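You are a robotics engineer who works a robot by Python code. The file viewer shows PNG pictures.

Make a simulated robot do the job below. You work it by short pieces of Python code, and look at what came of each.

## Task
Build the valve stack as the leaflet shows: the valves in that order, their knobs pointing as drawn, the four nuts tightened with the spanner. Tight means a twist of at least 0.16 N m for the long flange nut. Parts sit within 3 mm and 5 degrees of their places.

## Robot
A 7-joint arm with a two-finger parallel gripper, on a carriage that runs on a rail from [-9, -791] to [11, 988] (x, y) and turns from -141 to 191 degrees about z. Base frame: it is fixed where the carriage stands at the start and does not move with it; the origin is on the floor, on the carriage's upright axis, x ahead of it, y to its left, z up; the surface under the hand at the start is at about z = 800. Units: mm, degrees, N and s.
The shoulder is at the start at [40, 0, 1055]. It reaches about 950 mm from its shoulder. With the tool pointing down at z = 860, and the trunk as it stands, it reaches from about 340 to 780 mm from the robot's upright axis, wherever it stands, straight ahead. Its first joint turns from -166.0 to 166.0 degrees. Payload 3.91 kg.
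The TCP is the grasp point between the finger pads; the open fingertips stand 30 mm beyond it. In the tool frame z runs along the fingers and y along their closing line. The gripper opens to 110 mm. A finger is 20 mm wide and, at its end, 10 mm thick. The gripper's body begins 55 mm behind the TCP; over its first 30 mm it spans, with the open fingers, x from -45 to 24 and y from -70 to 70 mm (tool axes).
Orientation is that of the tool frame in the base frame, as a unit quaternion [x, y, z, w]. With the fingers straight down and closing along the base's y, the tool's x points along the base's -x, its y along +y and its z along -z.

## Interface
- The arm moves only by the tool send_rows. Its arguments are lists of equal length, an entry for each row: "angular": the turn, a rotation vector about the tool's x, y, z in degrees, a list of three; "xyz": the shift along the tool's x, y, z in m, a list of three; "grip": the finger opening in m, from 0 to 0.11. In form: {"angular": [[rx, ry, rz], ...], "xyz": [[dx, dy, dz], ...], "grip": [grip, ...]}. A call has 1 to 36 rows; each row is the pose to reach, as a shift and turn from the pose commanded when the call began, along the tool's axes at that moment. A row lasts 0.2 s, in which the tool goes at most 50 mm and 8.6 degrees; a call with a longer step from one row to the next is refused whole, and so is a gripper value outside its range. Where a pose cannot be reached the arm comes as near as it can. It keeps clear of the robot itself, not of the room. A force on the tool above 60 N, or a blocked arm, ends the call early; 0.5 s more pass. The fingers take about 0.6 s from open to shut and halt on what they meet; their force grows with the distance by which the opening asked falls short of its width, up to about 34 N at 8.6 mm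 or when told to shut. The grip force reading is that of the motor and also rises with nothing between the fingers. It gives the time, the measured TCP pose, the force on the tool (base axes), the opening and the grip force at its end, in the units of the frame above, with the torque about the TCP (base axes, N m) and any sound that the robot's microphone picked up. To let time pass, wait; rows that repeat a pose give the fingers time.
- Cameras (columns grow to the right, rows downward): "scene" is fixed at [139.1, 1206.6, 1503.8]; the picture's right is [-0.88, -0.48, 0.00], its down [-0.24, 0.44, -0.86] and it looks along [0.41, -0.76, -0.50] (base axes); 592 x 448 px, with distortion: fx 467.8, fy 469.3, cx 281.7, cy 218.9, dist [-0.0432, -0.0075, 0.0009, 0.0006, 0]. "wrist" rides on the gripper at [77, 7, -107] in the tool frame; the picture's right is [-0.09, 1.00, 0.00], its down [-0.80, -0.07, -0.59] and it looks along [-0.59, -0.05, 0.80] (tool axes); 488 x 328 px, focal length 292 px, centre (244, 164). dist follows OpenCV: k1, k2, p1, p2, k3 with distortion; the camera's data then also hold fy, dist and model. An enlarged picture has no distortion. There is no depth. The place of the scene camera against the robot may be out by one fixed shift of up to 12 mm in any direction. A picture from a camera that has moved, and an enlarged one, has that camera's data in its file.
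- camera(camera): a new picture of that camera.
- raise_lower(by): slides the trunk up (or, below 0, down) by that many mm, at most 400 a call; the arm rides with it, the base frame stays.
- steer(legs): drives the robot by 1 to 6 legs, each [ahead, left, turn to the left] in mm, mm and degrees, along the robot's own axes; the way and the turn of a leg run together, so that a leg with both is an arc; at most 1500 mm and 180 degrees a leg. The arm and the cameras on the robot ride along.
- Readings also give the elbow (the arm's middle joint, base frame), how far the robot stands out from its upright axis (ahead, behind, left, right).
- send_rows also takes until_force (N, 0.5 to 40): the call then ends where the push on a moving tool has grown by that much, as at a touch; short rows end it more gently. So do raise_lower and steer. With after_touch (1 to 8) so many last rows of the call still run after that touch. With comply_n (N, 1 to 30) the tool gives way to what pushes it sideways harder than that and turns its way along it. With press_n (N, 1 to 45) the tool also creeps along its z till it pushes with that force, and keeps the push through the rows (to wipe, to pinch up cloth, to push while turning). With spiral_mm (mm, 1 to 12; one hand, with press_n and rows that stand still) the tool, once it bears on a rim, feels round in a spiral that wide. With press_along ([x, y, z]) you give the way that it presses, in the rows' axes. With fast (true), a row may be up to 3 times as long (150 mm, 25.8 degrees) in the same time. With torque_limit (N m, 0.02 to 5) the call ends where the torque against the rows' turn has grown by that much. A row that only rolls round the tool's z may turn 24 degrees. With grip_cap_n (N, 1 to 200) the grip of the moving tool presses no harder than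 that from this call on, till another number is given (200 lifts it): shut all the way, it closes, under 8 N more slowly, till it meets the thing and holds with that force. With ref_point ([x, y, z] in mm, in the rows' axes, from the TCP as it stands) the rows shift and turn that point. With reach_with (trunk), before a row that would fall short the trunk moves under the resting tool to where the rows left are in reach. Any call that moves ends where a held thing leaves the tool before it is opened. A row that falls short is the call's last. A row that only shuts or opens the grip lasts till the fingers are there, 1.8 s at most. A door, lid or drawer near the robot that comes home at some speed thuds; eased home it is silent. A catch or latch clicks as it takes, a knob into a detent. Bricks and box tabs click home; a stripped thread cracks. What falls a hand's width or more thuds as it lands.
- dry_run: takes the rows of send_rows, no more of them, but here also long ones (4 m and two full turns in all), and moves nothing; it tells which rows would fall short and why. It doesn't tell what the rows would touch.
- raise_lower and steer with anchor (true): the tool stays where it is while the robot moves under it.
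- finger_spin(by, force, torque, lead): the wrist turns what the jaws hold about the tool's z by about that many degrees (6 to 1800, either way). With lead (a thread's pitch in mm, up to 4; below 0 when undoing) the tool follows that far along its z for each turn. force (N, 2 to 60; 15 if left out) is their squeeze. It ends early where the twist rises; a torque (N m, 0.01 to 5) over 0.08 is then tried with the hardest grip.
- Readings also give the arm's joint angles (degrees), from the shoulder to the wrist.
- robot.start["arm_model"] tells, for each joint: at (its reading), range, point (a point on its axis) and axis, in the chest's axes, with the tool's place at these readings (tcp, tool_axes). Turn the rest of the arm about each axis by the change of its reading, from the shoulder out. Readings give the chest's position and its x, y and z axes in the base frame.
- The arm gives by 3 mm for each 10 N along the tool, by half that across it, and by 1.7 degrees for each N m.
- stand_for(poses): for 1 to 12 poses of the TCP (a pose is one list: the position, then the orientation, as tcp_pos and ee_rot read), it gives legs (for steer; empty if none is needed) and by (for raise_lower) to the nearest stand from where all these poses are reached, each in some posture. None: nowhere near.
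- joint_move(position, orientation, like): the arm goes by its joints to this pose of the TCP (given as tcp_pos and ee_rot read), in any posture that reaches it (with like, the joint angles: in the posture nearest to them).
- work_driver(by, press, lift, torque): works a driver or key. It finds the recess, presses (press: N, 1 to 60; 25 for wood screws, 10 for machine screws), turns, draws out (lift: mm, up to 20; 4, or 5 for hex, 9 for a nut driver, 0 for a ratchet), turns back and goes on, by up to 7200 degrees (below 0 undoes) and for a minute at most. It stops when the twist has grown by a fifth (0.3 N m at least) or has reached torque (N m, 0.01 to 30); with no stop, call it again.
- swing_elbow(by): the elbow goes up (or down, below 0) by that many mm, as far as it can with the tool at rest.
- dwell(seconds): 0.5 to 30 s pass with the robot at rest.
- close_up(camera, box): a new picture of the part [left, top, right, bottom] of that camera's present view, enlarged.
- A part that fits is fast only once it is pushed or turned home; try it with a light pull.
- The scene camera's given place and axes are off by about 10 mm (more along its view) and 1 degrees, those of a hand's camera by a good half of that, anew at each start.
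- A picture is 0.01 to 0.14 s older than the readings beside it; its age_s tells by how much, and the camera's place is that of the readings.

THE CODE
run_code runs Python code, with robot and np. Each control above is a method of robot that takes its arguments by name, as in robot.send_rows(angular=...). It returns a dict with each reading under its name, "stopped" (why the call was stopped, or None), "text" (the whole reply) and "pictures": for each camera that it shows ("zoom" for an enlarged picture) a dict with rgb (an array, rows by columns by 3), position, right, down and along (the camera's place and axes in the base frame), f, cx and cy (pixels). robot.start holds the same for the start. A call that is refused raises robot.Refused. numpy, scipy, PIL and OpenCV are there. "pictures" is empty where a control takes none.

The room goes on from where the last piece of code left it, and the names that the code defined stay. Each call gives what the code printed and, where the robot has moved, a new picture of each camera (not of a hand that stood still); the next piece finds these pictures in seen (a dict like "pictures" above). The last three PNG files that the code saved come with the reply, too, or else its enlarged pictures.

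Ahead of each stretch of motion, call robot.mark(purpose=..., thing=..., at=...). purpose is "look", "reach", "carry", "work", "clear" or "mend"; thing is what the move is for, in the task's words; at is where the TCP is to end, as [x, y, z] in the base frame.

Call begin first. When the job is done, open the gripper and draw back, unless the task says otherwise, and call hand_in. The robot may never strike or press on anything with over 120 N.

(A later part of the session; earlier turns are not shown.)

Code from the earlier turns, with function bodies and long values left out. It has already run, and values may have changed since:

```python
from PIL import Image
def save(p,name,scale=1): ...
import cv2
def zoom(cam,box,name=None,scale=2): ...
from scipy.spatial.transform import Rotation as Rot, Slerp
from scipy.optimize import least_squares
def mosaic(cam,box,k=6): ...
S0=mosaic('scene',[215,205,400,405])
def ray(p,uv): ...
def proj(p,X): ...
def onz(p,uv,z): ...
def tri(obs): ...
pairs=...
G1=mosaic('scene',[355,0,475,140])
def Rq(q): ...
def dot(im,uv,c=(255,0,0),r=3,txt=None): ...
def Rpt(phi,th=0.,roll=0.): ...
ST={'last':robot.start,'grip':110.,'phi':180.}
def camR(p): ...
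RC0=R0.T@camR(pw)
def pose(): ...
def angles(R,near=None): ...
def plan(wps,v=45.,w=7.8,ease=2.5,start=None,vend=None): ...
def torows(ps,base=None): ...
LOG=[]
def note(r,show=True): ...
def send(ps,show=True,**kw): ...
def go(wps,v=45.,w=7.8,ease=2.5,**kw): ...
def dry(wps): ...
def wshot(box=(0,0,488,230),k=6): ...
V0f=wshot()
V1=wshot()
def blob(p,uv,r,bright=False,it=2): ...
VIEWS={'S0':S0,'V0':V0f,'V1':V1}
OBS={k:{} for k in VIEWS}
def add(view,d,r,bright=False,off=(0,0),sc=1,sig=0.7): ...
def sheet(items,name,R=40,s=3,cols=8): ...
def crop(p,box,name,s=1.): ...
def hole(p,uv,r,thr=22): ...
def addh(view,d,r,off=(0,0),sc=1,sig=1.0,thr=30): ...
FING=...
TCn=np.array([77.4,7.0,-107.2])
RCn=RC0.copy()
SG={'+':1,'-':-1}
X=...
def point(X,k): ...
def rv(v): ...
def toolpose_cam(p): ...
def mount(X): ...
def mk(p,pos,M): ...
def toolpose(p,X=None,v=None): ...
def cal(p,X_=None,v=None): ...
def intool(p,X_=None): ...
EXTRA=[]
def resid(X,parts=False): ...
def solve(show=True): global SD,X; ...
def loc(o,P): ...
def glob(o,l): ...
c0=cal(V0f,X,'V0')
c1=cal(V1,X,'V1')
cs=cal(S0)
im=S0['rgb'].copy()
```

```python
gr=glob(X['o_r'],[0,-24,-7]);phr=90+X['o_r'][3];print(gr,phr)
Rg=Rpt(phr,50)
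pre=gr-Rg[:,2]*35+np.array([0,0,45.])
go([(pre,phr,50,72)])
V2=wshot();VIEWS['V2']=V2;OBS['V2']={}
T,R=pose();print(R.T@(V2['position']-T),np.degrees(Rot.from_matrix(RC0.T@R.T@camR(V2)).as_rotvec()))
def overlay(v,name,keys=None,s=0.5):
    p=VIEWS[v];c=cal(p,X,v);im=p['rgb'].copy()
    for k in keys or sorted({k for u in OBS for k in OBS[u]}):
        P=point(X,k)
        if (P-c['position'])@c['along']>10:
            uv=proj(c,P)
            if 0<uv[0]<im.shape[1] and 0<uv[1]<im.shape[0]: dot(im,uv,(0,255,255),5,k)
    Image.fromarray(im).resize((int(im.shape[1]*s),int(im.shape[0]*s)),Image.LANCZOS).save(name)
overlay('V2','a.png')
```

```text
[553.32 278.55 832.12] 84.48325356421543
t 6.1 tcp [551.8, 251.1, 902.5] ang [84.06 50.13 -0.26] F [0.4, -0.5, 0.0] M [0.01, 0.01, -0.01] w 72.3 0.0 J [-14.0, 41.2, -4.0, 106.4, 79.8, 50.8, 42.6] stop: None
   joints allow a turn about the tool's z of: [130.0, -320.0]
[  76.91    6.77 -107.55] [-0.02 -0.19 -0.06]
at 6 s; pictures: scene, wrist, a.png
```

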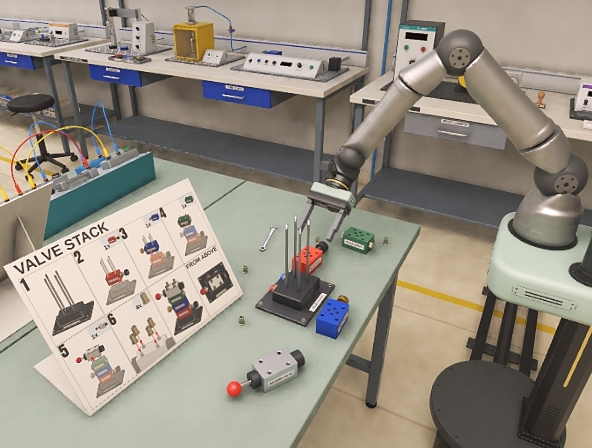

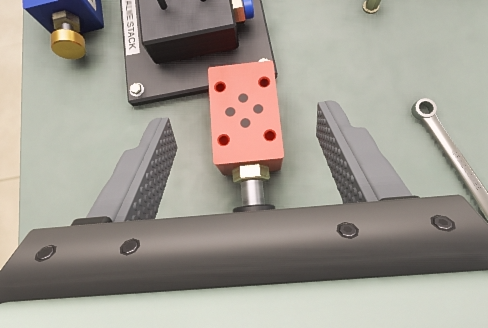

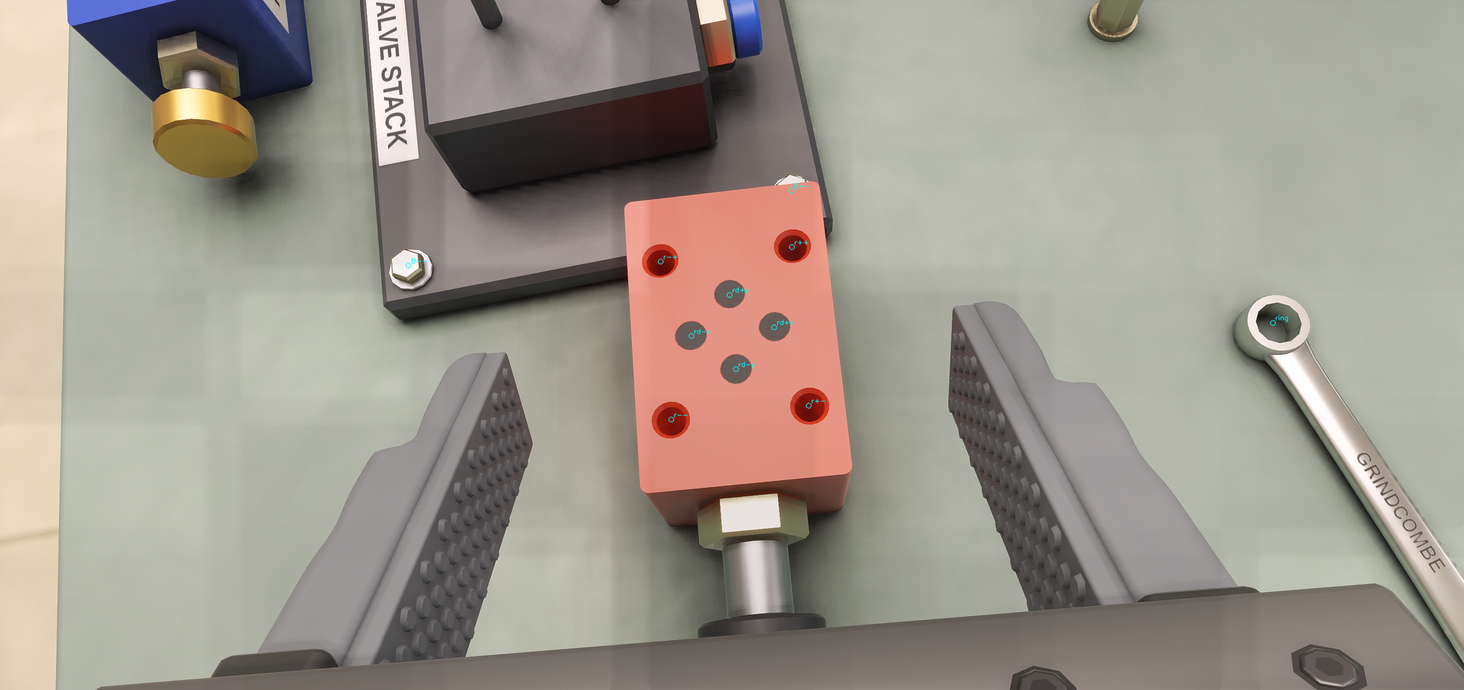

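```python
def auto(v,keys,sig=0.8):
    p=VIEWS[v];c=cal(p,X,v)
    for k in keys:
        P=point(X,k);uv=proj(c,P);s=p['f']/((P-c['position'])@c['along'])
        try:
            if k[0]=='t': q,rr=blob(p,uv,1.9*s,True)
            elif k[1]=='d': q,rr=blob(p,uv,3.5*s)
            else: q,rr=hole(p,uv,4.3*s,30)
        except Exception as e: print(k,'fail',e);continue
        print(k,q-uv,'r mm',round(rr/s,2),end='; ');OBS[v][k]=(q,sig)
    print()
auto('V2',['rd+x','rd-x','rd+y','rd-y','r++','r+-','r-+','r--'])
add('V2',{'ring':(1278.5,323),'B--':(406.5,264.5)},0,sc=2,sig=2)
FING+=[(72.3,1,-1,(1012,704)),(72.3,-1,-1,(1066,884)),(72.3,1,1,(1905,611)),(72.3,-1,1,(1896,812))]
solve()
crop(V2,(2400,540,2928,1300),'a.png',1.5)
```

```text
rd+x [ 0.75 -1.29] r mm 3.56; rd-x [-1.21 -1.05] r mm 3.6; rd+y [-0.01 -1.68] r mm 3.54; rd-y [ 0.21 -0.46] r mm 3.58; r++ [ 1.21 -1.71] r mm 4.39; r+- [1.79 1.02] r mm 4.49; r-+ [-7.42 -3.26] r mm 4.79; r-- [-0.8   1.33] r mm 4.47; 
ct [ 1.47  0.21 -3.7 ] +- [0.56 0.19 0.92]
cr [-0.1  -0.28  1.09] +- [0.06 0.05 0.06]
st [ 2.47 -8.27 13.45] +- [1.74 2.88 2.24]
sr [ 0.16 -0.09 -0.16] +- [0.12 0.09 0.07]
pat [32.16 40.65  9.9   9.52] +- [0.11 0.13 0.05 0.05]
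fg [ 9.96  2.41 30.44] +- [0.1  0.37 0.53]
o_r [555.32 301.85 842.14  -5.47] +- [0.33 0.47 1.04 0.14]
o_g [475.51 146.43 842.26  -6.13] +- [0.44 0.6  1.2  0.28]
o_b [413.47 467.8  841.31   2.18] +- [0.4  0.6  1.07 0.2 ]
o_m [524.67 422.66 841.85  -0.62] +- [0.34 0.51 1.07 0.13]
o_h [453.62 653.85 840.99 -29.4 ] +- [0.53 0.99 1.12 0.24]
zt [1009.79] +- [0.91]
p_n1 [412.53  94.32 819.78] +- [0.64 0.98 1.72]
p_n2 [582.13 181.17 820.13] +- [0.72 0.83 1.49]
p_n3 [684.84 394.51 820.12] +- [0.78 0.74 1.31]
p_n4 [590.86 558.03 819.73] +- [0.57 0.81 1.19]
p_ring [696.69 288.7  809.58] +- [0.8  0.59 1.33]
p_B-- [468.67 352.93 815.4 ] +- [0.37 0.5  1.1 ]
p_B-+ [470.14 493.43 815.64] +- [0.43 0.68 1.18]
p_B++ [580.45 492.5  815.85] +- [0.5  0.69 1.2 ]
v_V0 [ 0.36 -0.32  0.15  0.02 -0.04  0.  ] +- [0.43 0.4  0.37 0.05 0.06 0.05]
p_B+- [579.03 352.07 815.55] +- [0.63 0.57 2.08]
v_V1 [-0.04 -0.19  0.35 -0.01  0.05  0.02] +- [0.31 0.34 0.35 0.05 0.06 0.05]
v_V2 [-0.32  0.63 -0.59  0.   -0.01 -0.01] +- [0.33 0.37 0.51 0.06 0.06 0.06]
{'S0': 0.39, 'V0': 0.47, 'pV0': 0.61, 'V1': 0.26, 'pV1': 0.55, 'V2': 1.65, 'pV2': 0.94, 'fing': 2.22, 'prior': 1.11}
at 6 s; pictures: a.png
```

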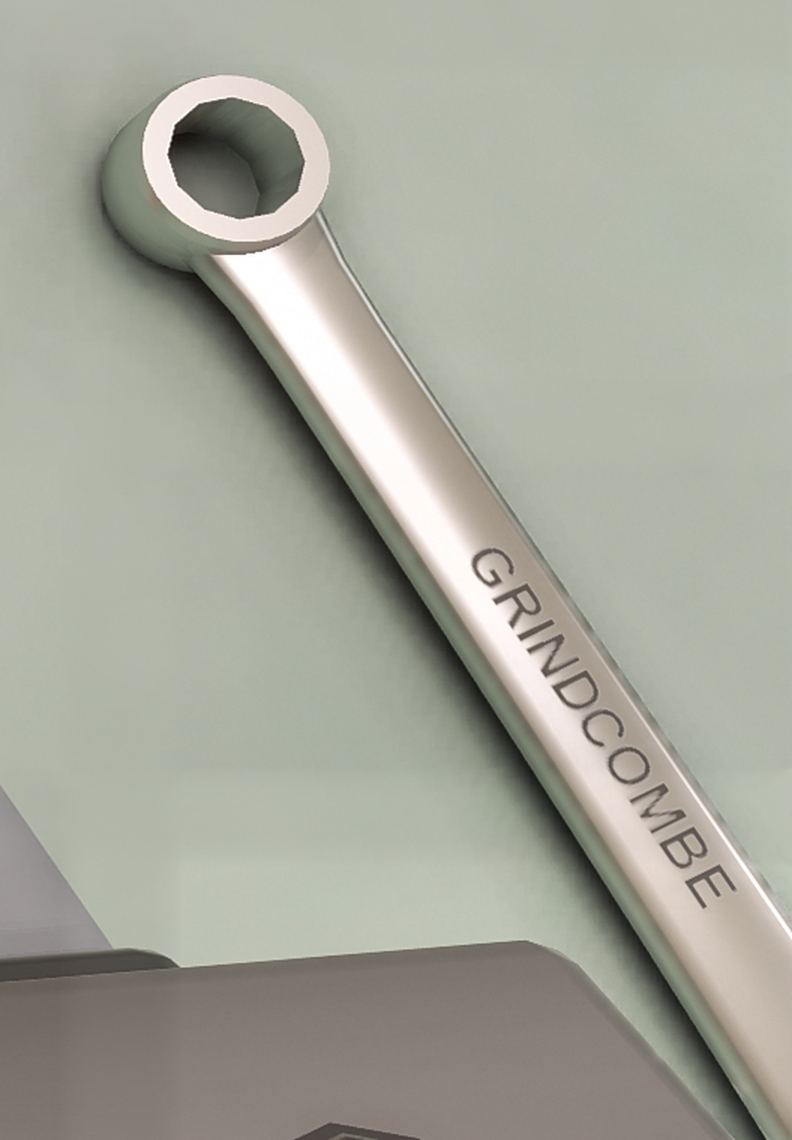

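```python
del OBS['V2']['r-+']
c=intool(V1,X)
for w,sx,sy,uv in FING:
    o,d=ray(c,uv);P=o+d*(30-o[2])/d[2]
    print(w,sx,sy,proj(c,[sx*X['fg'][0],sy*(w/2+X['fg'][1]),X['fg'][2]])-uv,P,abs(P[1])-w/2)
sheet([({110:V0f,99.9:V1,72.3:V2}[w],uv,'%s %d %d'%(w,sx,sy)) for w,sx,sy,uv in FING],'a.png',R=40,s=3,cols=4)
```

```text
99.9 1 -1 [-3.82  0.3 ] [ 10.17 -51.83  30.  ] 1.8766907482575235
99.9 -1 -1 [-2.82  0.05] [ -9.71 -51.9   30.  ] 1.9549675164157563
99.9 1 1 [ 4.69 -1.04] [10.12 51.83 30.  ] 1.8762552786893423
99.9 -1 1 [ 4.24 -1.22] [-9.77 51.84 30.  ] 1.8895190159502064
110 1 -1 [-2.33 -0.85] [ 10.07 -57.03  30.  ] 2.030685065486729
110 -1 -1 [ 0.37 -0.1 ] [ -9.69 -57.25  30.  ] 2.249274612920381
110 1 1 [1.52 0.63] [10.25 57.12 30.  ] 2.118556523998869
110 -1 1 [1.34 0.25] [-9.64 57.13 30.  ] 2.1287234414436895
72.3 1 -1 [14.14 -1.68] [ 10.15 -39.72  30.  ] 3.567308563989876
72.3 -1 -1 [12.93  2.69] [ -9.24 -39.58  30.  ] 3.427686029389548
72.3 1 1 [-12.04   3.  ] [10.35 39.5  30.  ] 3.345200971064969
72.3 -1 1 [-11.25  -2.3 ] [-10.05  39.52  30.  ] 3.3743923835944756
at 6 s; pictures: a.png
```

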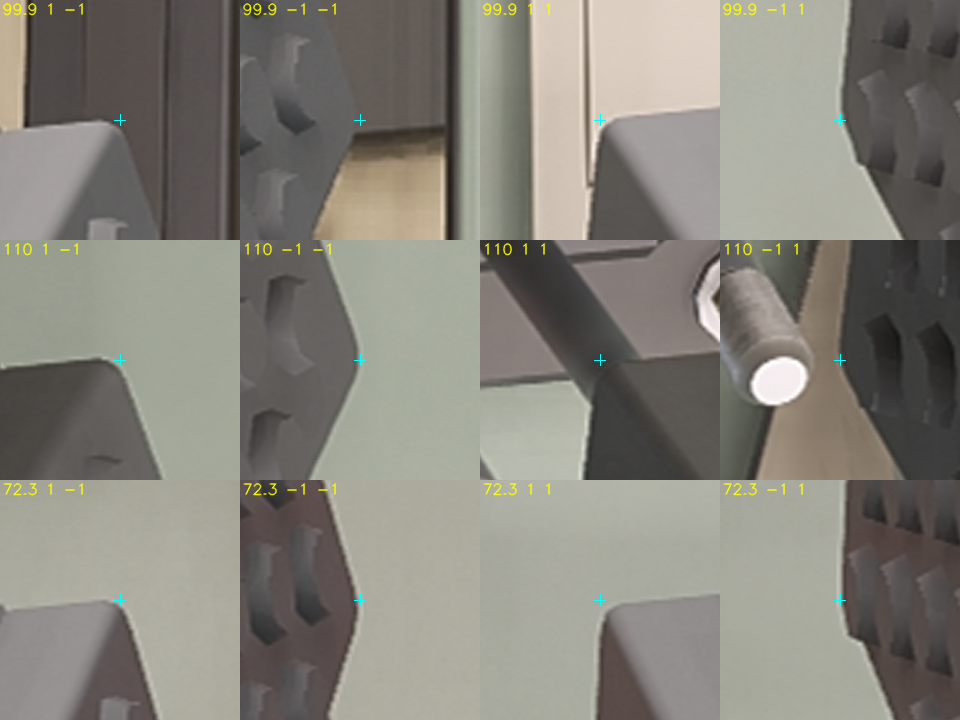

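```python
r=robot.camera(camera='wrist');print(r['text'],r['pictures']['wrist']['age_s'],r['pictures']['wrist']['position'],V2['position'])
V2b=mosaic('wrist',[150,90,340,160])
sheet([(V2b,np.array(uv)-[900,540],'%s %d %d'%(w,sx,sy)) for w,sx,sy,uv in FING[-4:]]+[(V2b,OBS['V2'][k][0]-[900,540],k) for k in ['rd+x','rd-x','rd+y','rd-y']],'a.png',R=40,s=3,cols=4)
```

```text
taken 0.119 [ 554.5  217.4 1030.5] [ 554.5  217.4 1030.5]
at 6 s; pictures: a.png
```

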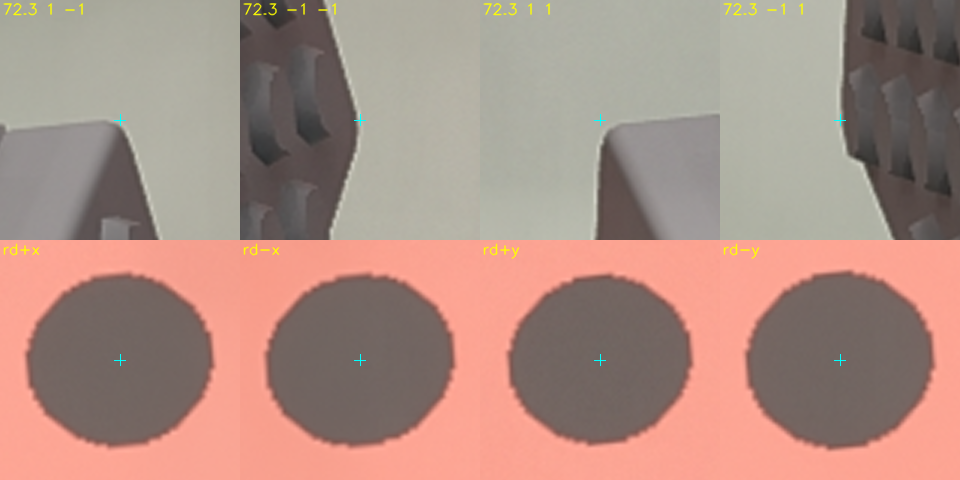

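```python
note(robot.dwell(seconds=0.5))
V2b=mosaic('wrist',[150,90,340,160]);print(V2b['position'],V2['position'],np.degrees(Rot.from_matrix(camR(V2).T@camR(V2b)).as_rotvec()))
sheet([(V2b,np.array(uv)-[900,540],'%s %d %d'%(w,sx,sy)) for w,sx,sy,uv in FING[-4:]]+[(V2b,OBS['V2'][k][0]-[900,540],k) for k in ['rd+x','rd-x','rd+y','rd-y']],'a.png',R=40,s=3,cols=4)
for k in ['rd+x','rd-x','rd+y','rd-y']: print(blob(V2b,OBS['V2'][k][0]-[900,540],29)[0]+[900,540]-OBS['V2'][k][0])
```

```text
t 6.6 tcp [551.8, 251.2, 902.7] ang [84.06 50.13 -0.26] F [-0.5, -0.1, 0.2] M [-0.01, -0.03, 0.01] w 72.3 0.2 J [-14.0, 41.2, -4.1, 106.4, 79.8, 50.8, 42.6] stop: None
   mean force: [0.2, 0.08, 0.11]
[ 554.4  217.5 1030.7] [ 554.5  217.4 1030.5] [-0.01  0.01 -0.01]
[-1.15  2.78]
[-0.65  2.56]
[-0.75  2.41]
[-1.    2.63]
at 7 s; pictures: scene, wrist, a.png
```

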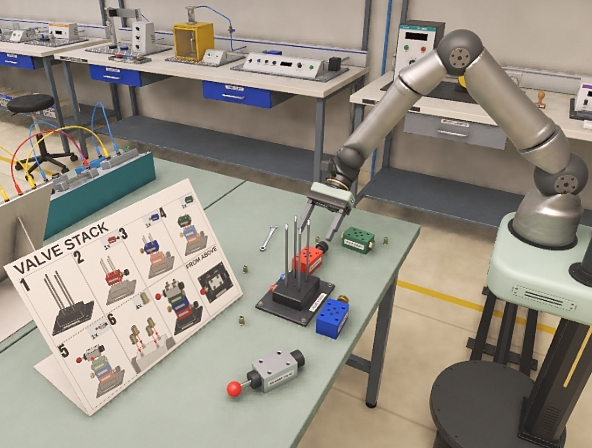

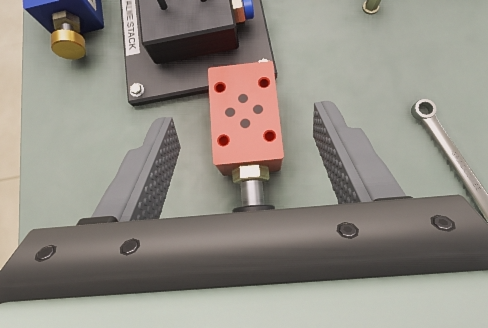

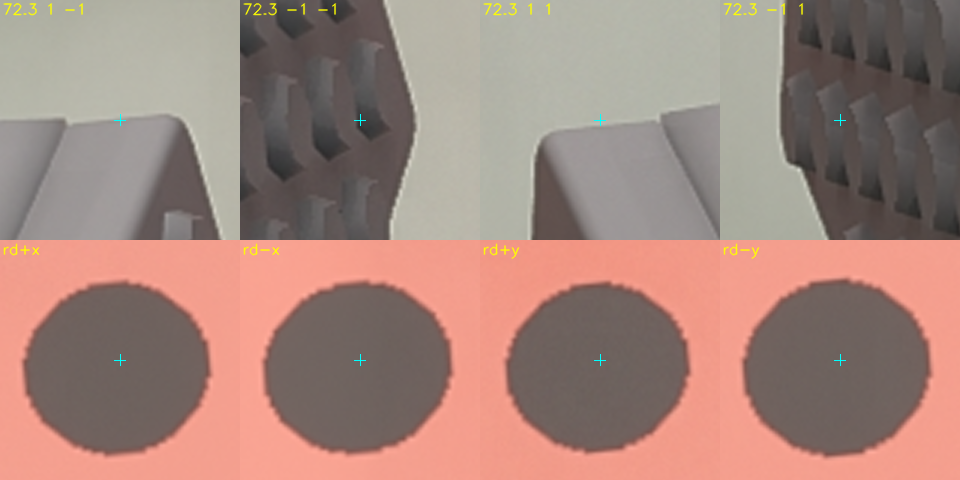

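```python
V2=wshot();VIEWS['V2']=V2;OBS['V2']={}
auto('V2',['rd+x','rd-x','rd+y','rd-y','r++','r+-','r--'])
add('V2',{'ring':(1278.2,324.2),'B--':(406.1,265.7)},0,sc=2,sig=2)
FING=FING[:8]+[(72.3,1,-1,(1032.7,702)),(72.3,-1,-1,(1085,882.5)),(72.3,1,1,(1884,613.5)),(72.3,-1,1,(1876.7,813.5))]
solve()
```

```text
rd+x [-1.51  1.38] r mm 3.52; rd-x [-1.71  1.13] r mm 3.56; rd+y [-1.    1.11] r mm 3.5; rd-y [-1.28  1.35] r mm 3.54; r++ [-0.96  2.49] r mm 4.34; r+- [-1.6   2.22] r mm 4.45; r-- [-1.15  1.68] r mm 4.43; 
ct [-0.36  0.17 -1.05] +- [0.43 0.17 0.77]
cr [-0.07 -0.3   1.05] +- [0.05 0.05 0.06]
st [  3.28 -11.92  11.05] +- [1.71 2.82 2.14]
sr [ 0.07 -0.14 -0.19] +- [0.12 0.09 0.07]
pat [31.99 40.49  9.87  9.5 ] +- [0.1  0.12 0.05 0.05]
fg [ 9.74  0.93 29.97] +- [0.09 0.25 0.49]
o_r [555.4  302.21 840.1   -5.55] +- [0.31 0.44 0.89 0.14]
o_g [476.01 147.02 840.01  -6.08] +- [0.41 0.54 1.06 0.28]
o_b [413.81 467.55 839.65   2.22] +- [0.38 0.58 0.95 0.2 ]
o_m [524.7  422.61 840.1   -0.56] +- [0.33 0.49 0.94 0.13]
o_h [453.72 652.94 839.38 -29.36] +- [0.52 0.96 1.02 0.24]
zt [1007.71] +- [0.79]
p_n1 [413.21  94.89 817.47] +- [0.62 0.94 1.62]
p_n2 [582.32 181.79 817.92] +- [0.7  0.79 1.36]
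p_n3 [684.46 394.67 818.15] +- [0.75 0.72 1.18]
p_n4 [590.57 557.6  818.02] +- [0.55 0.79 1.07]
p_ring [696.45 289.2  807.56] +- [0.78 0.56 1.19]
p_B-- [468.92 353.09 813.56] +- [0.35 0.48 0.95]
p_B-+ [470.26 493.14 814.01] +- [0.42 0.66 1.07]
p_B++ [580.24 492.31 814.12] +- [0.49 0.67 1.08]
v_V0 [-0.2   0.16 -0.27  0.   -0.   -0.02] +- [0.38 0.36 0.38 0.05 0.05 0.05]
p_B+- [578.95 352.32 813.68] +- [0.62 0.56 2.  ]
v_V1 [ 0.22 -0.67  0.47 -0.01 -0.    0.02] +- [0.3  0.39 0.37 0.05 0.05 0.04]
v_V2 [-0.02  0.42 -0.16  0.    0.    0.  ] +- [0.31 0.36 0.39 0.06 0.06 0.06]
{'S0': 0.39, 'V0': 0.46, 'pV0': 0.4, 'V1': 0.24, 'pV1': 0.87, 'V2': 0.39, 'pV2': 0.46, 'fing': 0.51, 'prior': 0.64}
at 7 s; pictures: 216_zoom.png, 217_zoom.png, 218_zoom.png
```

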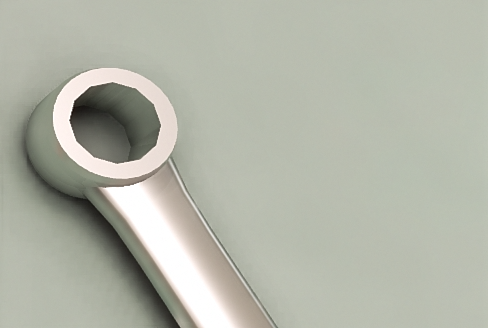

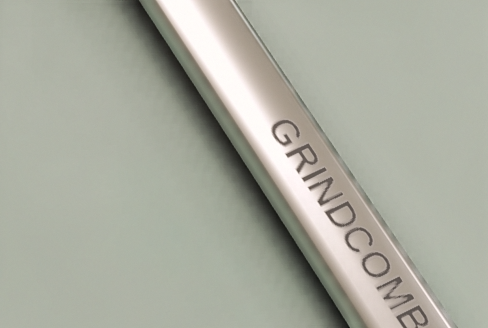

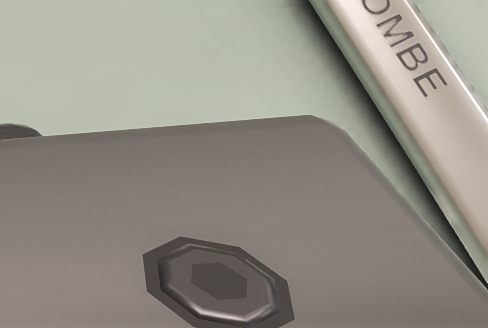

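```python
gr=glob(X['o_r'],[0,-24,-7]);phr=90+X['o_r'][3]
ps,_=plan([(gr+[0,0,0],phr,50,66)],v=25,ease=2)
send(ps)
def grip(g,n=1,**kw):
    r=robot.send_rows(angular=[[0,0,0]]*n,xyz=[[0,0,0]]*n,grip=[g/1000]*n,**kw);ST['grip']=g;return note(r)
print(gr,phr)
T,R=pose()
if np.linalg.norm(T-gr)<2 and not ST['last']['stopped']: grip(0)
```

```text
t 8.0 tcp [552.9, 278.7, 830.9] ang [84.7  50.12 -0.03] F [-0.2, 0.6, -0.4] M [0.0, -0.02, 0.01] w 66.3 0.1 J [-15.4, 50.5, -2.0, 102.7, 86.0, 47.8, 35.6] stop: None
   joints allow a turn about the tool's z of: [130.0, -210.0]
[553.08 278.32 833.1 ] 84.45252606755119
at 8 s; pictures: scene, wrist
```

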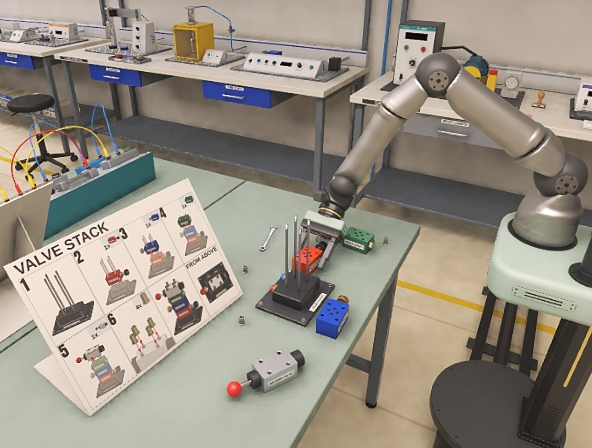

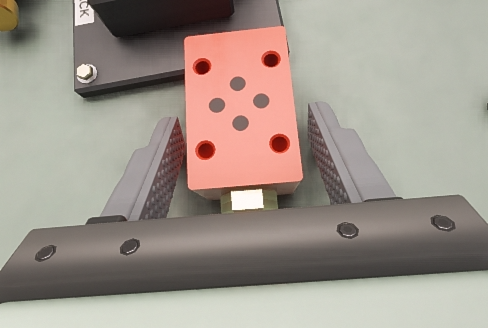

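```python
grip(0)
V3=wshot((150,0,340,230));
T,R=pose();print('tcp',T,'from cam',toolpose_cam(V3)[0])
def shift(p,box0,k=6): return np.array(box0)*k
def fit_inhand(p,keys,init,sw=False,show=True):
    """valve top-face frame in the tool frame; init=(t,R)"""
    c=intool(p);pat=X['pat'];Xl={'pat':pat,'o_'+keys[0][0]:np.zeros(4)}
    L=np.array([point(Xl,k) for k in keys]);t,M=init
    for it in range(2):
        uv=[];ok=[]
        for k,l in zip(keys,L):
            P=t+M@l;u=proj(c,P);s=p['f']/((P-c['position'])@c['along'])
            try:
                if k[1]=='d': q,rr=blob(p,u,3.5*s,it=3)
                else: q,rr=hole(p,u,4.25*s,30)
            except Exception as e: q,rr=u,0
            uv.append(q);ok.append(abs(rr/s-(3.5 if k[1]=='d' else 4.35))<0.45)
        uv=np.array(uv);ok=np.array(ok)
        ang=np.linspace(0,2*np.pi,24,endpoint=False);circ=np.c_[np.cos(ang),np.sin(ang),0*ang]
        def cen(t,M):
            out=[]
            for k,l in zip(keys,L):
                q=proj(c,t+(l+circ*(3.5 if k[1]=='d' else 4.35))@M.T);q2=np.roll(q,-1,0);cr=q[:,0]*q2[:,1]-q2[:,0]*q[:,1]
                out.append(((q+q2)*cr[:,None]).sum(0)/(3*cr.sum()))
            return np.array(out)
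        s=least_squares(lambda x:((cen(t+x[:3],M@rv(x[3:]))-uv)[ok]).ravel(),np.zeros(6),loss='soft_l1')
        t,M=t+s.x[:3],M@rv(s.x[3:])
    if show: print('in hand',t,'ok',ok.astype(int),'res',s.fun.round(1))
    return t,M
RK=['rd+x','rd-x','rd+y','rd-y','r++','r+-','r-+','r--']
T,R=toolpose(V3)
o=X['o_r'];IH=fit_inhand(V3,RK,(R.T@(o[:3]-T),R.T@rv([0,0,o[3]])))
print('world',T+R@IH[0],np.degrees(Rot.from_matrix(R@IH[1]).as_rotvec()),o)
save(V3,'a.png',0.7)
```

```text
t 9.0 tcp [553.0, 278.6, 831.0] ang [84.49 50.12 -0.11] F [1.9, 0.5, 0.5] M [-0.04, 0.06, -0.03] w 47.9 34.0 J [-15.4, 50.5, -2.0, 102.8, 86.1, 47.8, 35.6] stop: None
   mean force: [0.04, 0.28, 0.16] | joints allow a turn about the tool's z of: [130.0, -210.0]
tcp [553.  278.6 831. ] from cam [552.96 279.35 832.29]
in hand [21.81  0.06 11.7 ] ok [1 1 1 1 1 1 1 1] res [ 0.5  0.5  0.6  0.4  0.1  0.7 -0.   0.5 -0.1 -0.5 -0.1 -0.8 -0.4 -0.3 -0.5 -0.6]
world [555.17 301.83 840.9 ] [-0.17 -0.03 -5.49] [555.4  302.21 840.1   -5.55]
at 9 s; pictures: scene, wrist, a.png
```

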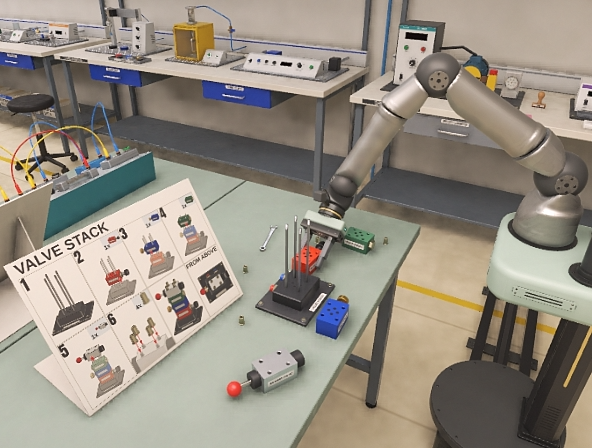

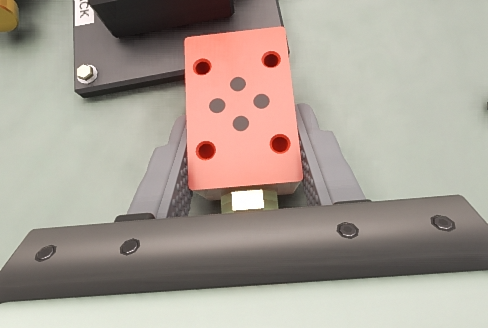

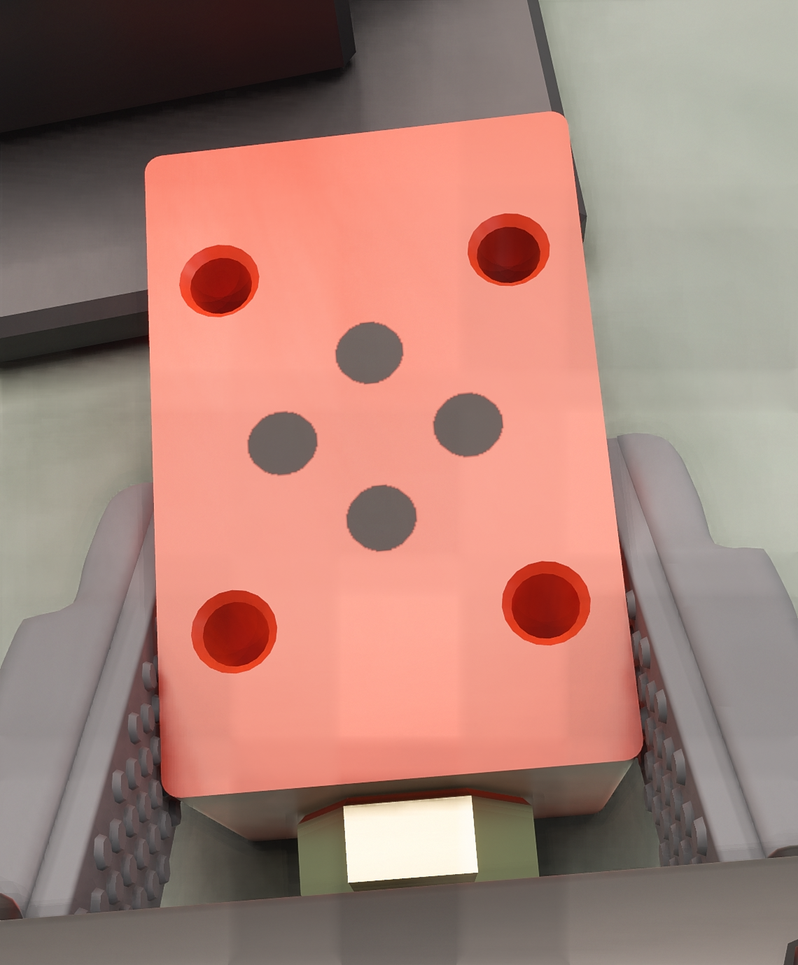

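```python
def est():
    p=robot.camera(camera='wrist')['pictures']['wrist'];p=dict(p);p['tcp']=np.array(ST['last']['tcp_pos'],float)
    T,R=toolpose(p);Rr=Rq(ST['last']['ee_rot'])
    return T,R@Rot.from_rotvec(0.35*Rot.from_matrix(R.T@Rr).as_rotvec()).as_matrix()
def pose_read(): r=ST['last'];return np.array(r['tcp_pos'],float),Rq(r['ee_rot'])
def pose():
    if ST.get('est_t')!=ST['last']['t']: ST['est']=est();ST['est_t']=ST['last']['t']
    return ST['est'][0].copy(),ST['est'][1].copy()
def wshot(box=(0,0,488,230),k=6):
    p=mosaic('wrist',list(box),k);p['tcp'],p['R']=pose_read();p['w']=ST['last']['gripper_width'];p['J']=ST['last']['joint angles'];return p
def tcp_for(IH,P,yaw,phi_near,g=0):
    R=rv([0,0,yaw])@IH[1].T;ph,th,ro=angles(R,phi_near)
    return (np.asarray(P,float)-R@IH[0],ph,th,g,ro)
m=X['o_m'];zt=X['zt'][0]
wp=[tcp_for(IH,[554,302,890],-5.3,85),tcp_for(IH,[540,335,1045],-2.5,88),tcp_for(IH,[530,385,1069],-1,90),tcp_for(IH,[m[0],m[1],zt+52],m[3],90)]
robot.mark(purpose='carry',thing='red relief valve',at=[float(a) for a in tcp_for(IH,[m[0],m[1],880],m[3],90)[0]])
go(wp,v=35,ease=3);print(wp[-1])
note(robot.dwell(seconds=0.5));print(pose()[0])
V4=wshot();IH2=fit_inhand(V4,RK,IH);T,R=pose()
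print('world',T+R@IH2[0],np.degrees(Rot.from_matrix(R@IH2[1]).as_rotvec()),m)
VIEWS['V4']=V4;OBS['V4']={};overlay('V4','a.png')
S4=mosaic('scene',[250,165,349,240]);save(S4,'b.png',2)
```

```text
t 11.0 tcp [544.9, 297.0, 991.6] ang [86.37 49.9   0.08] F [0.6, -0.7, 0.9] M [-0.01, -0.01, 0.01] w 0.0 27.0 J [-18.9, 32.6, -4.0, 103.1, 71.3, 52.0, 58.4] stop: stopped in row 8: the held thing left the tool; the commanded pose is now the measured one
   joints allow a turn about the tool's z of: [110.0, -330.0] | stopped in row 8: the held thing left the tool; the commanded pose is now the measured one
(array([ 524.48,  399.69, 1050.38]), np.float64(89.58472912499258), np.float64(50.34732637522745), 0, np.float64(-0.04435785203983568))
t 11.5 tcp [545.6, 295.3, 990.0] ang [86.33 49.79  0.18] F [-0.7, 0.1, -0.1] M [-0.01, 0.01, 0.0] w 0.0 26.0 J [-18.9, 32.6, -4.0, 103.1, 71.3, 52.0, 58.3] stop: None
   mean force: [0.16, -0.01, -0.07]
[545.25 295.74 990.17]
code10:8: RuntimeWarning: invalid value encountered in divide
  t=((c-co)@(ci-co))/((ci-co)@(ci-co))
in hand [ 42.34   3.46 -35.72] ok [0 0 1 0 1 0 0 0] res [ 0.  0. -0. -0.]
world [ 548.83  295.52 1045.56] [-11.66  47.82   3.85] [524.7  422.61 840.1   -0.56]
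at 12 s; pictures: scene, wrist, a.png, b.png
```

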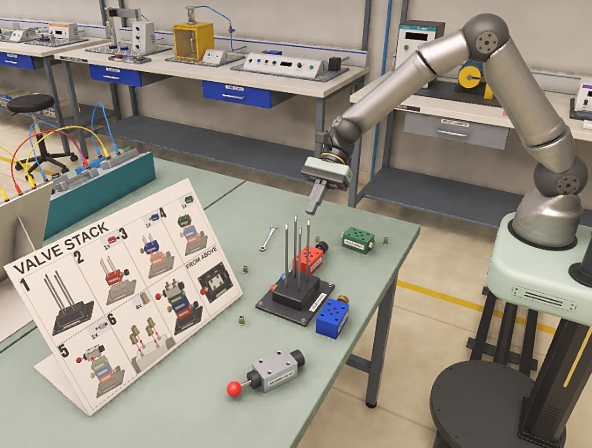

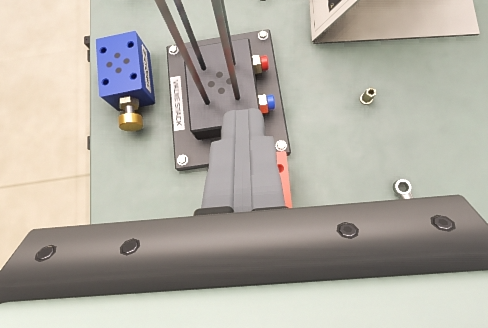

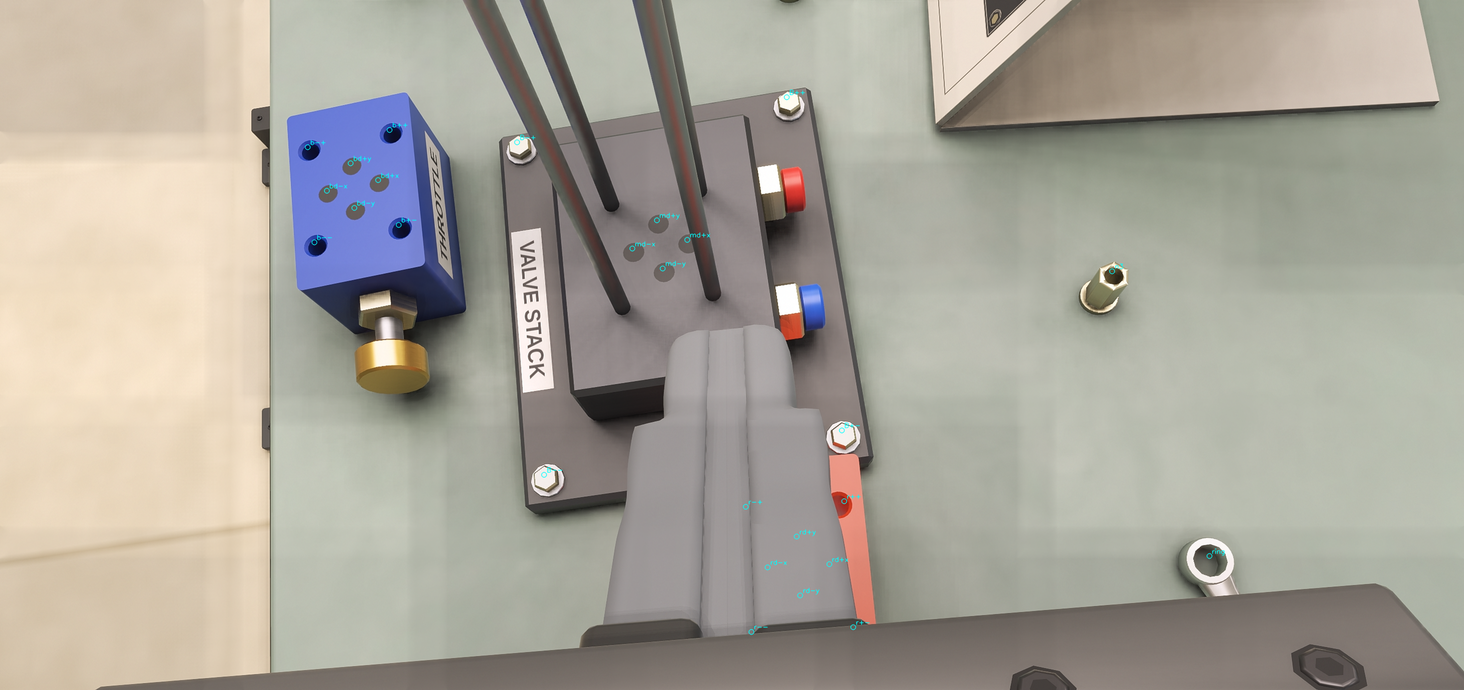

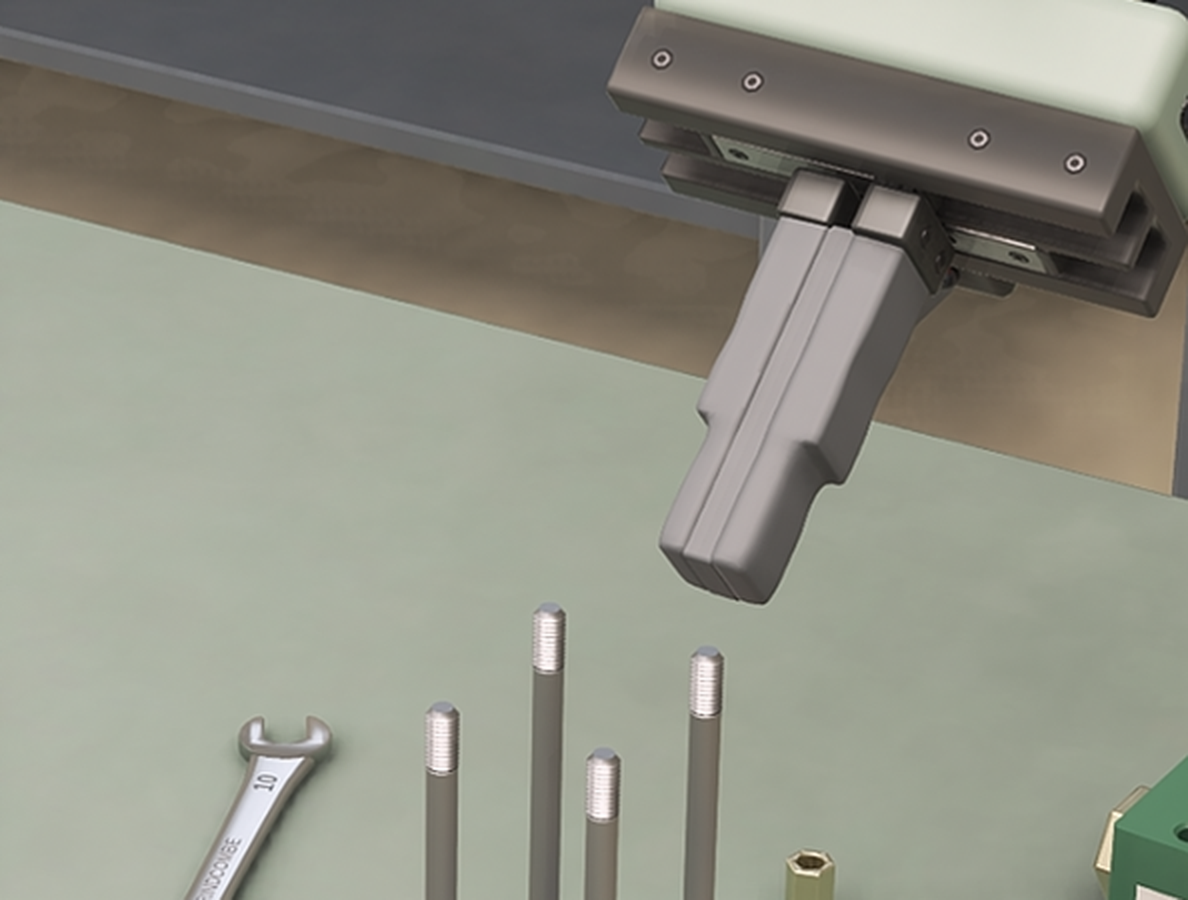

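```python
print(LOG[-2]['text'])
S5=mosaic('scene',[260,220,359,295]);cs5=cal(S5)
im=S5['rgb'].copy()
for k in RK: dot(im,proj(cs5,point(X,k)),(0,255,255),3)
for sx in(-1,1):
    for sy in(-1,1):
        for z in(0,-40): dot(im,proj(cs5,glob(X['o_r'],[sx*24,sy*37,z])),(255,255,0))
Image.fromarray(im).resize((1188,900),Image.LANCZOS).save('a.png')
```

```text
t: 11.0
tcp_pos: [544.9, 297.0, 991.6]
ee_rot: [0.661, 0.62, 0.307, -0.289]
wrist_force: [0.6, -0.7, 0.9]
moment: [-0.01, -0.01, 0.01]
gripper_width: 0.0
grip_force: 27.0
joint angles: [-18.9, 32.6, -4.0, 103.1, 71.3, 52.0, 58.4]
elbow: [268.2, 74.1, 1354.3]
joints allow a turn about the tool's z of: [110.0, -330.0]
trunk travel left (down, up): [-499.0, 91.0]
robot x, y, heading: [-1.0, 2.8, -0.3]
stands out: [598.0, 209.0, 1200.0, 1003.0]
chest position: [-0.4, -0.0, 1054.9]
chest axes: [[1.0, 0.0001, 0.001], [-0.0001, 1.0, 0.0], [-0.001, 0.0, 1.0]]
stopped in row 8: the held thing left the tool; the commanded pose is now the measured one
at 12 s; pictures: a.png
```

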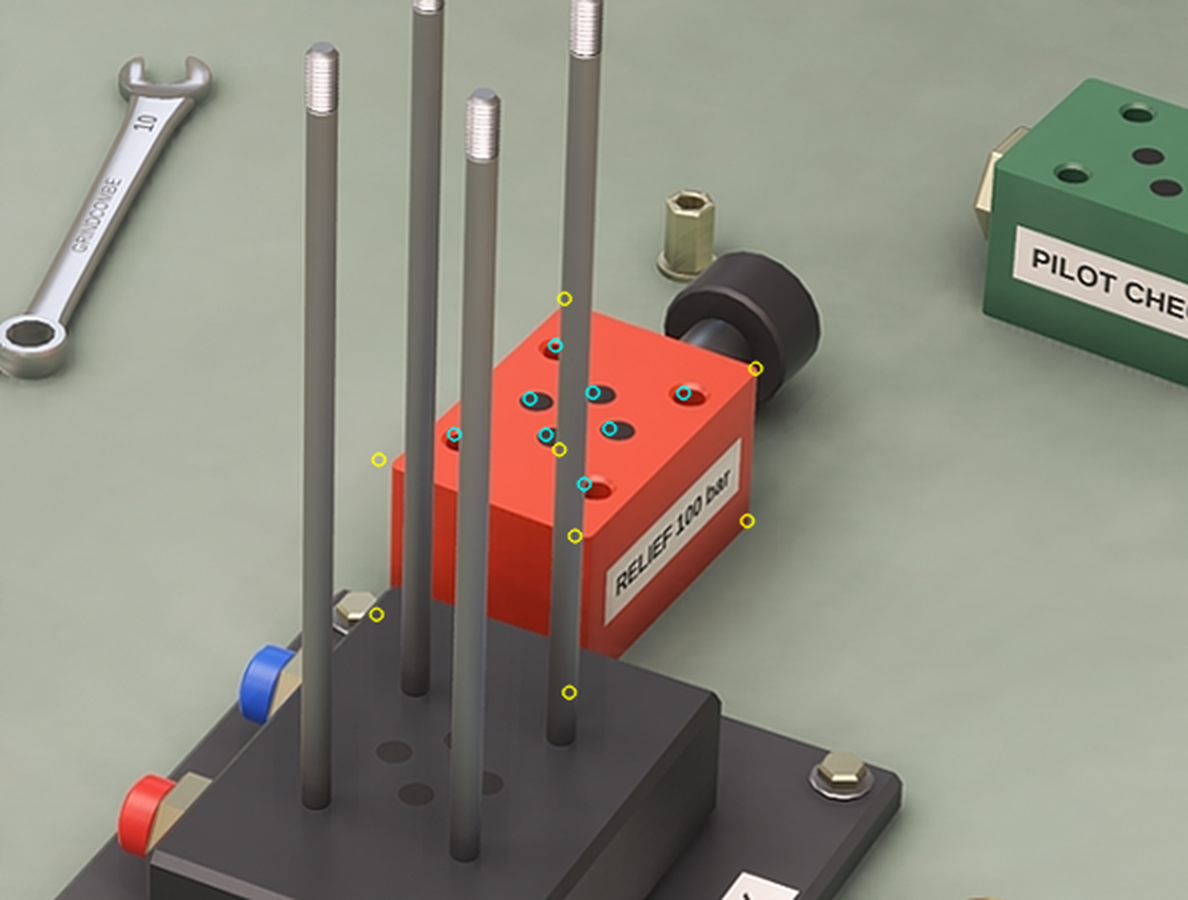

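```python
ob={'rd+x':(536,401),'rd-x':(618,431),'r--':(690,394)}
uvs={k:(blob(S5,np.array(v)/2,8)[0] if 'd' in k else hole(S5,np.array(v)/2,10,30)[0]) for k,v in ob.items()}
def fit_on_table(c,uvs,o0,tag):
    def f(x):
        Xl={'pat':X['pat'],'o_'+tag:np.r_[x[0],x[1],o0[2],x[2]]}
        return np.concatenate([proj(c,point(Xl,k))-uv for k,uv in uvs.items()])
    s=least_squares(f,[o0[0],o0[1],o0[3]]);print(s.fun.round(1));return np.r_[s.x[:2],o0[2],s.x[2]]
red=fit_on_table(cs5,uvs,X['o_r'],'r');print(red)
auto('V4',['bd+x','bd-x','bd+y','bd-y','md-x','md+y','md-y'])
add('V4',{'n3':(1114.5,276),'ring':(1210.5,560),'B--':(545,478.5),'B+-':(844.5,435),'B-+':(519,146),'B++':(790,101.5)},0,sc=2,sig=2)
solve(False);print(X['v_V4'],X['o_m'],X['ct'],X['cr'])
G4=mosaic('scene',[290,125,389,225]);cg=cal(G4);T,R=pose()
im=G4['rgb'].copy()
for pt in [(10,10,30),(10,-10,30),(24,55,-55),(24,-55,-55),(77,7,-107),(85,7,-100),(105,7,-117),(92,7,-135)]:
    dot(im,proj(cg,T+R@np.array(pt)),txt=str(pt))
Image.fromarray(im).resize((1188,1200),Image.LANCZOS).save('a.png')
im=G1['rgb'].copy();cg1=cal(G1);T,R=toolpose(V0f,X,'V0')
for pt in [(10,55,30),(-10,55,30),(77,7,-107),(85,20,-98),(105,20,-113),(92,20,-133),(24,55,-55),(38,0,-100),(38,0,-120)]:
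    dot(im,proj(cg1,T+R@np.array(pt)),txt=str(pt))
Image.fromarray(im).resize((1080,1260),Image.LANCZOS).save('b.png')
```

```text
[-0.3  0.2 -0.3  0.2  0.6 -0.4]
[553.64 302.6  840.1   -4.27]
bd+x [2.56 6.32] r mm 3.42; bd-x [2.52 6.15] r mm 3.38; bd+y [2.48 6.21] r mm 3.37; bd-y [2.28 6.35] r mm 3.38; md-x [2.85 7.9 ] r mm 3.58; md+y [2.97 8.09] r mm 3.53; md-y [3.03 7.76] r mm 3.55; 
[-0.15  0.79  0.08  0.02  0.04 -0.03] [524.8  422.34 839.61  -0.58] [-0.62  0.17 -0.57] [-0.05 -0.31  1.05]
at 12 s; pictures: a.png, b.png
```

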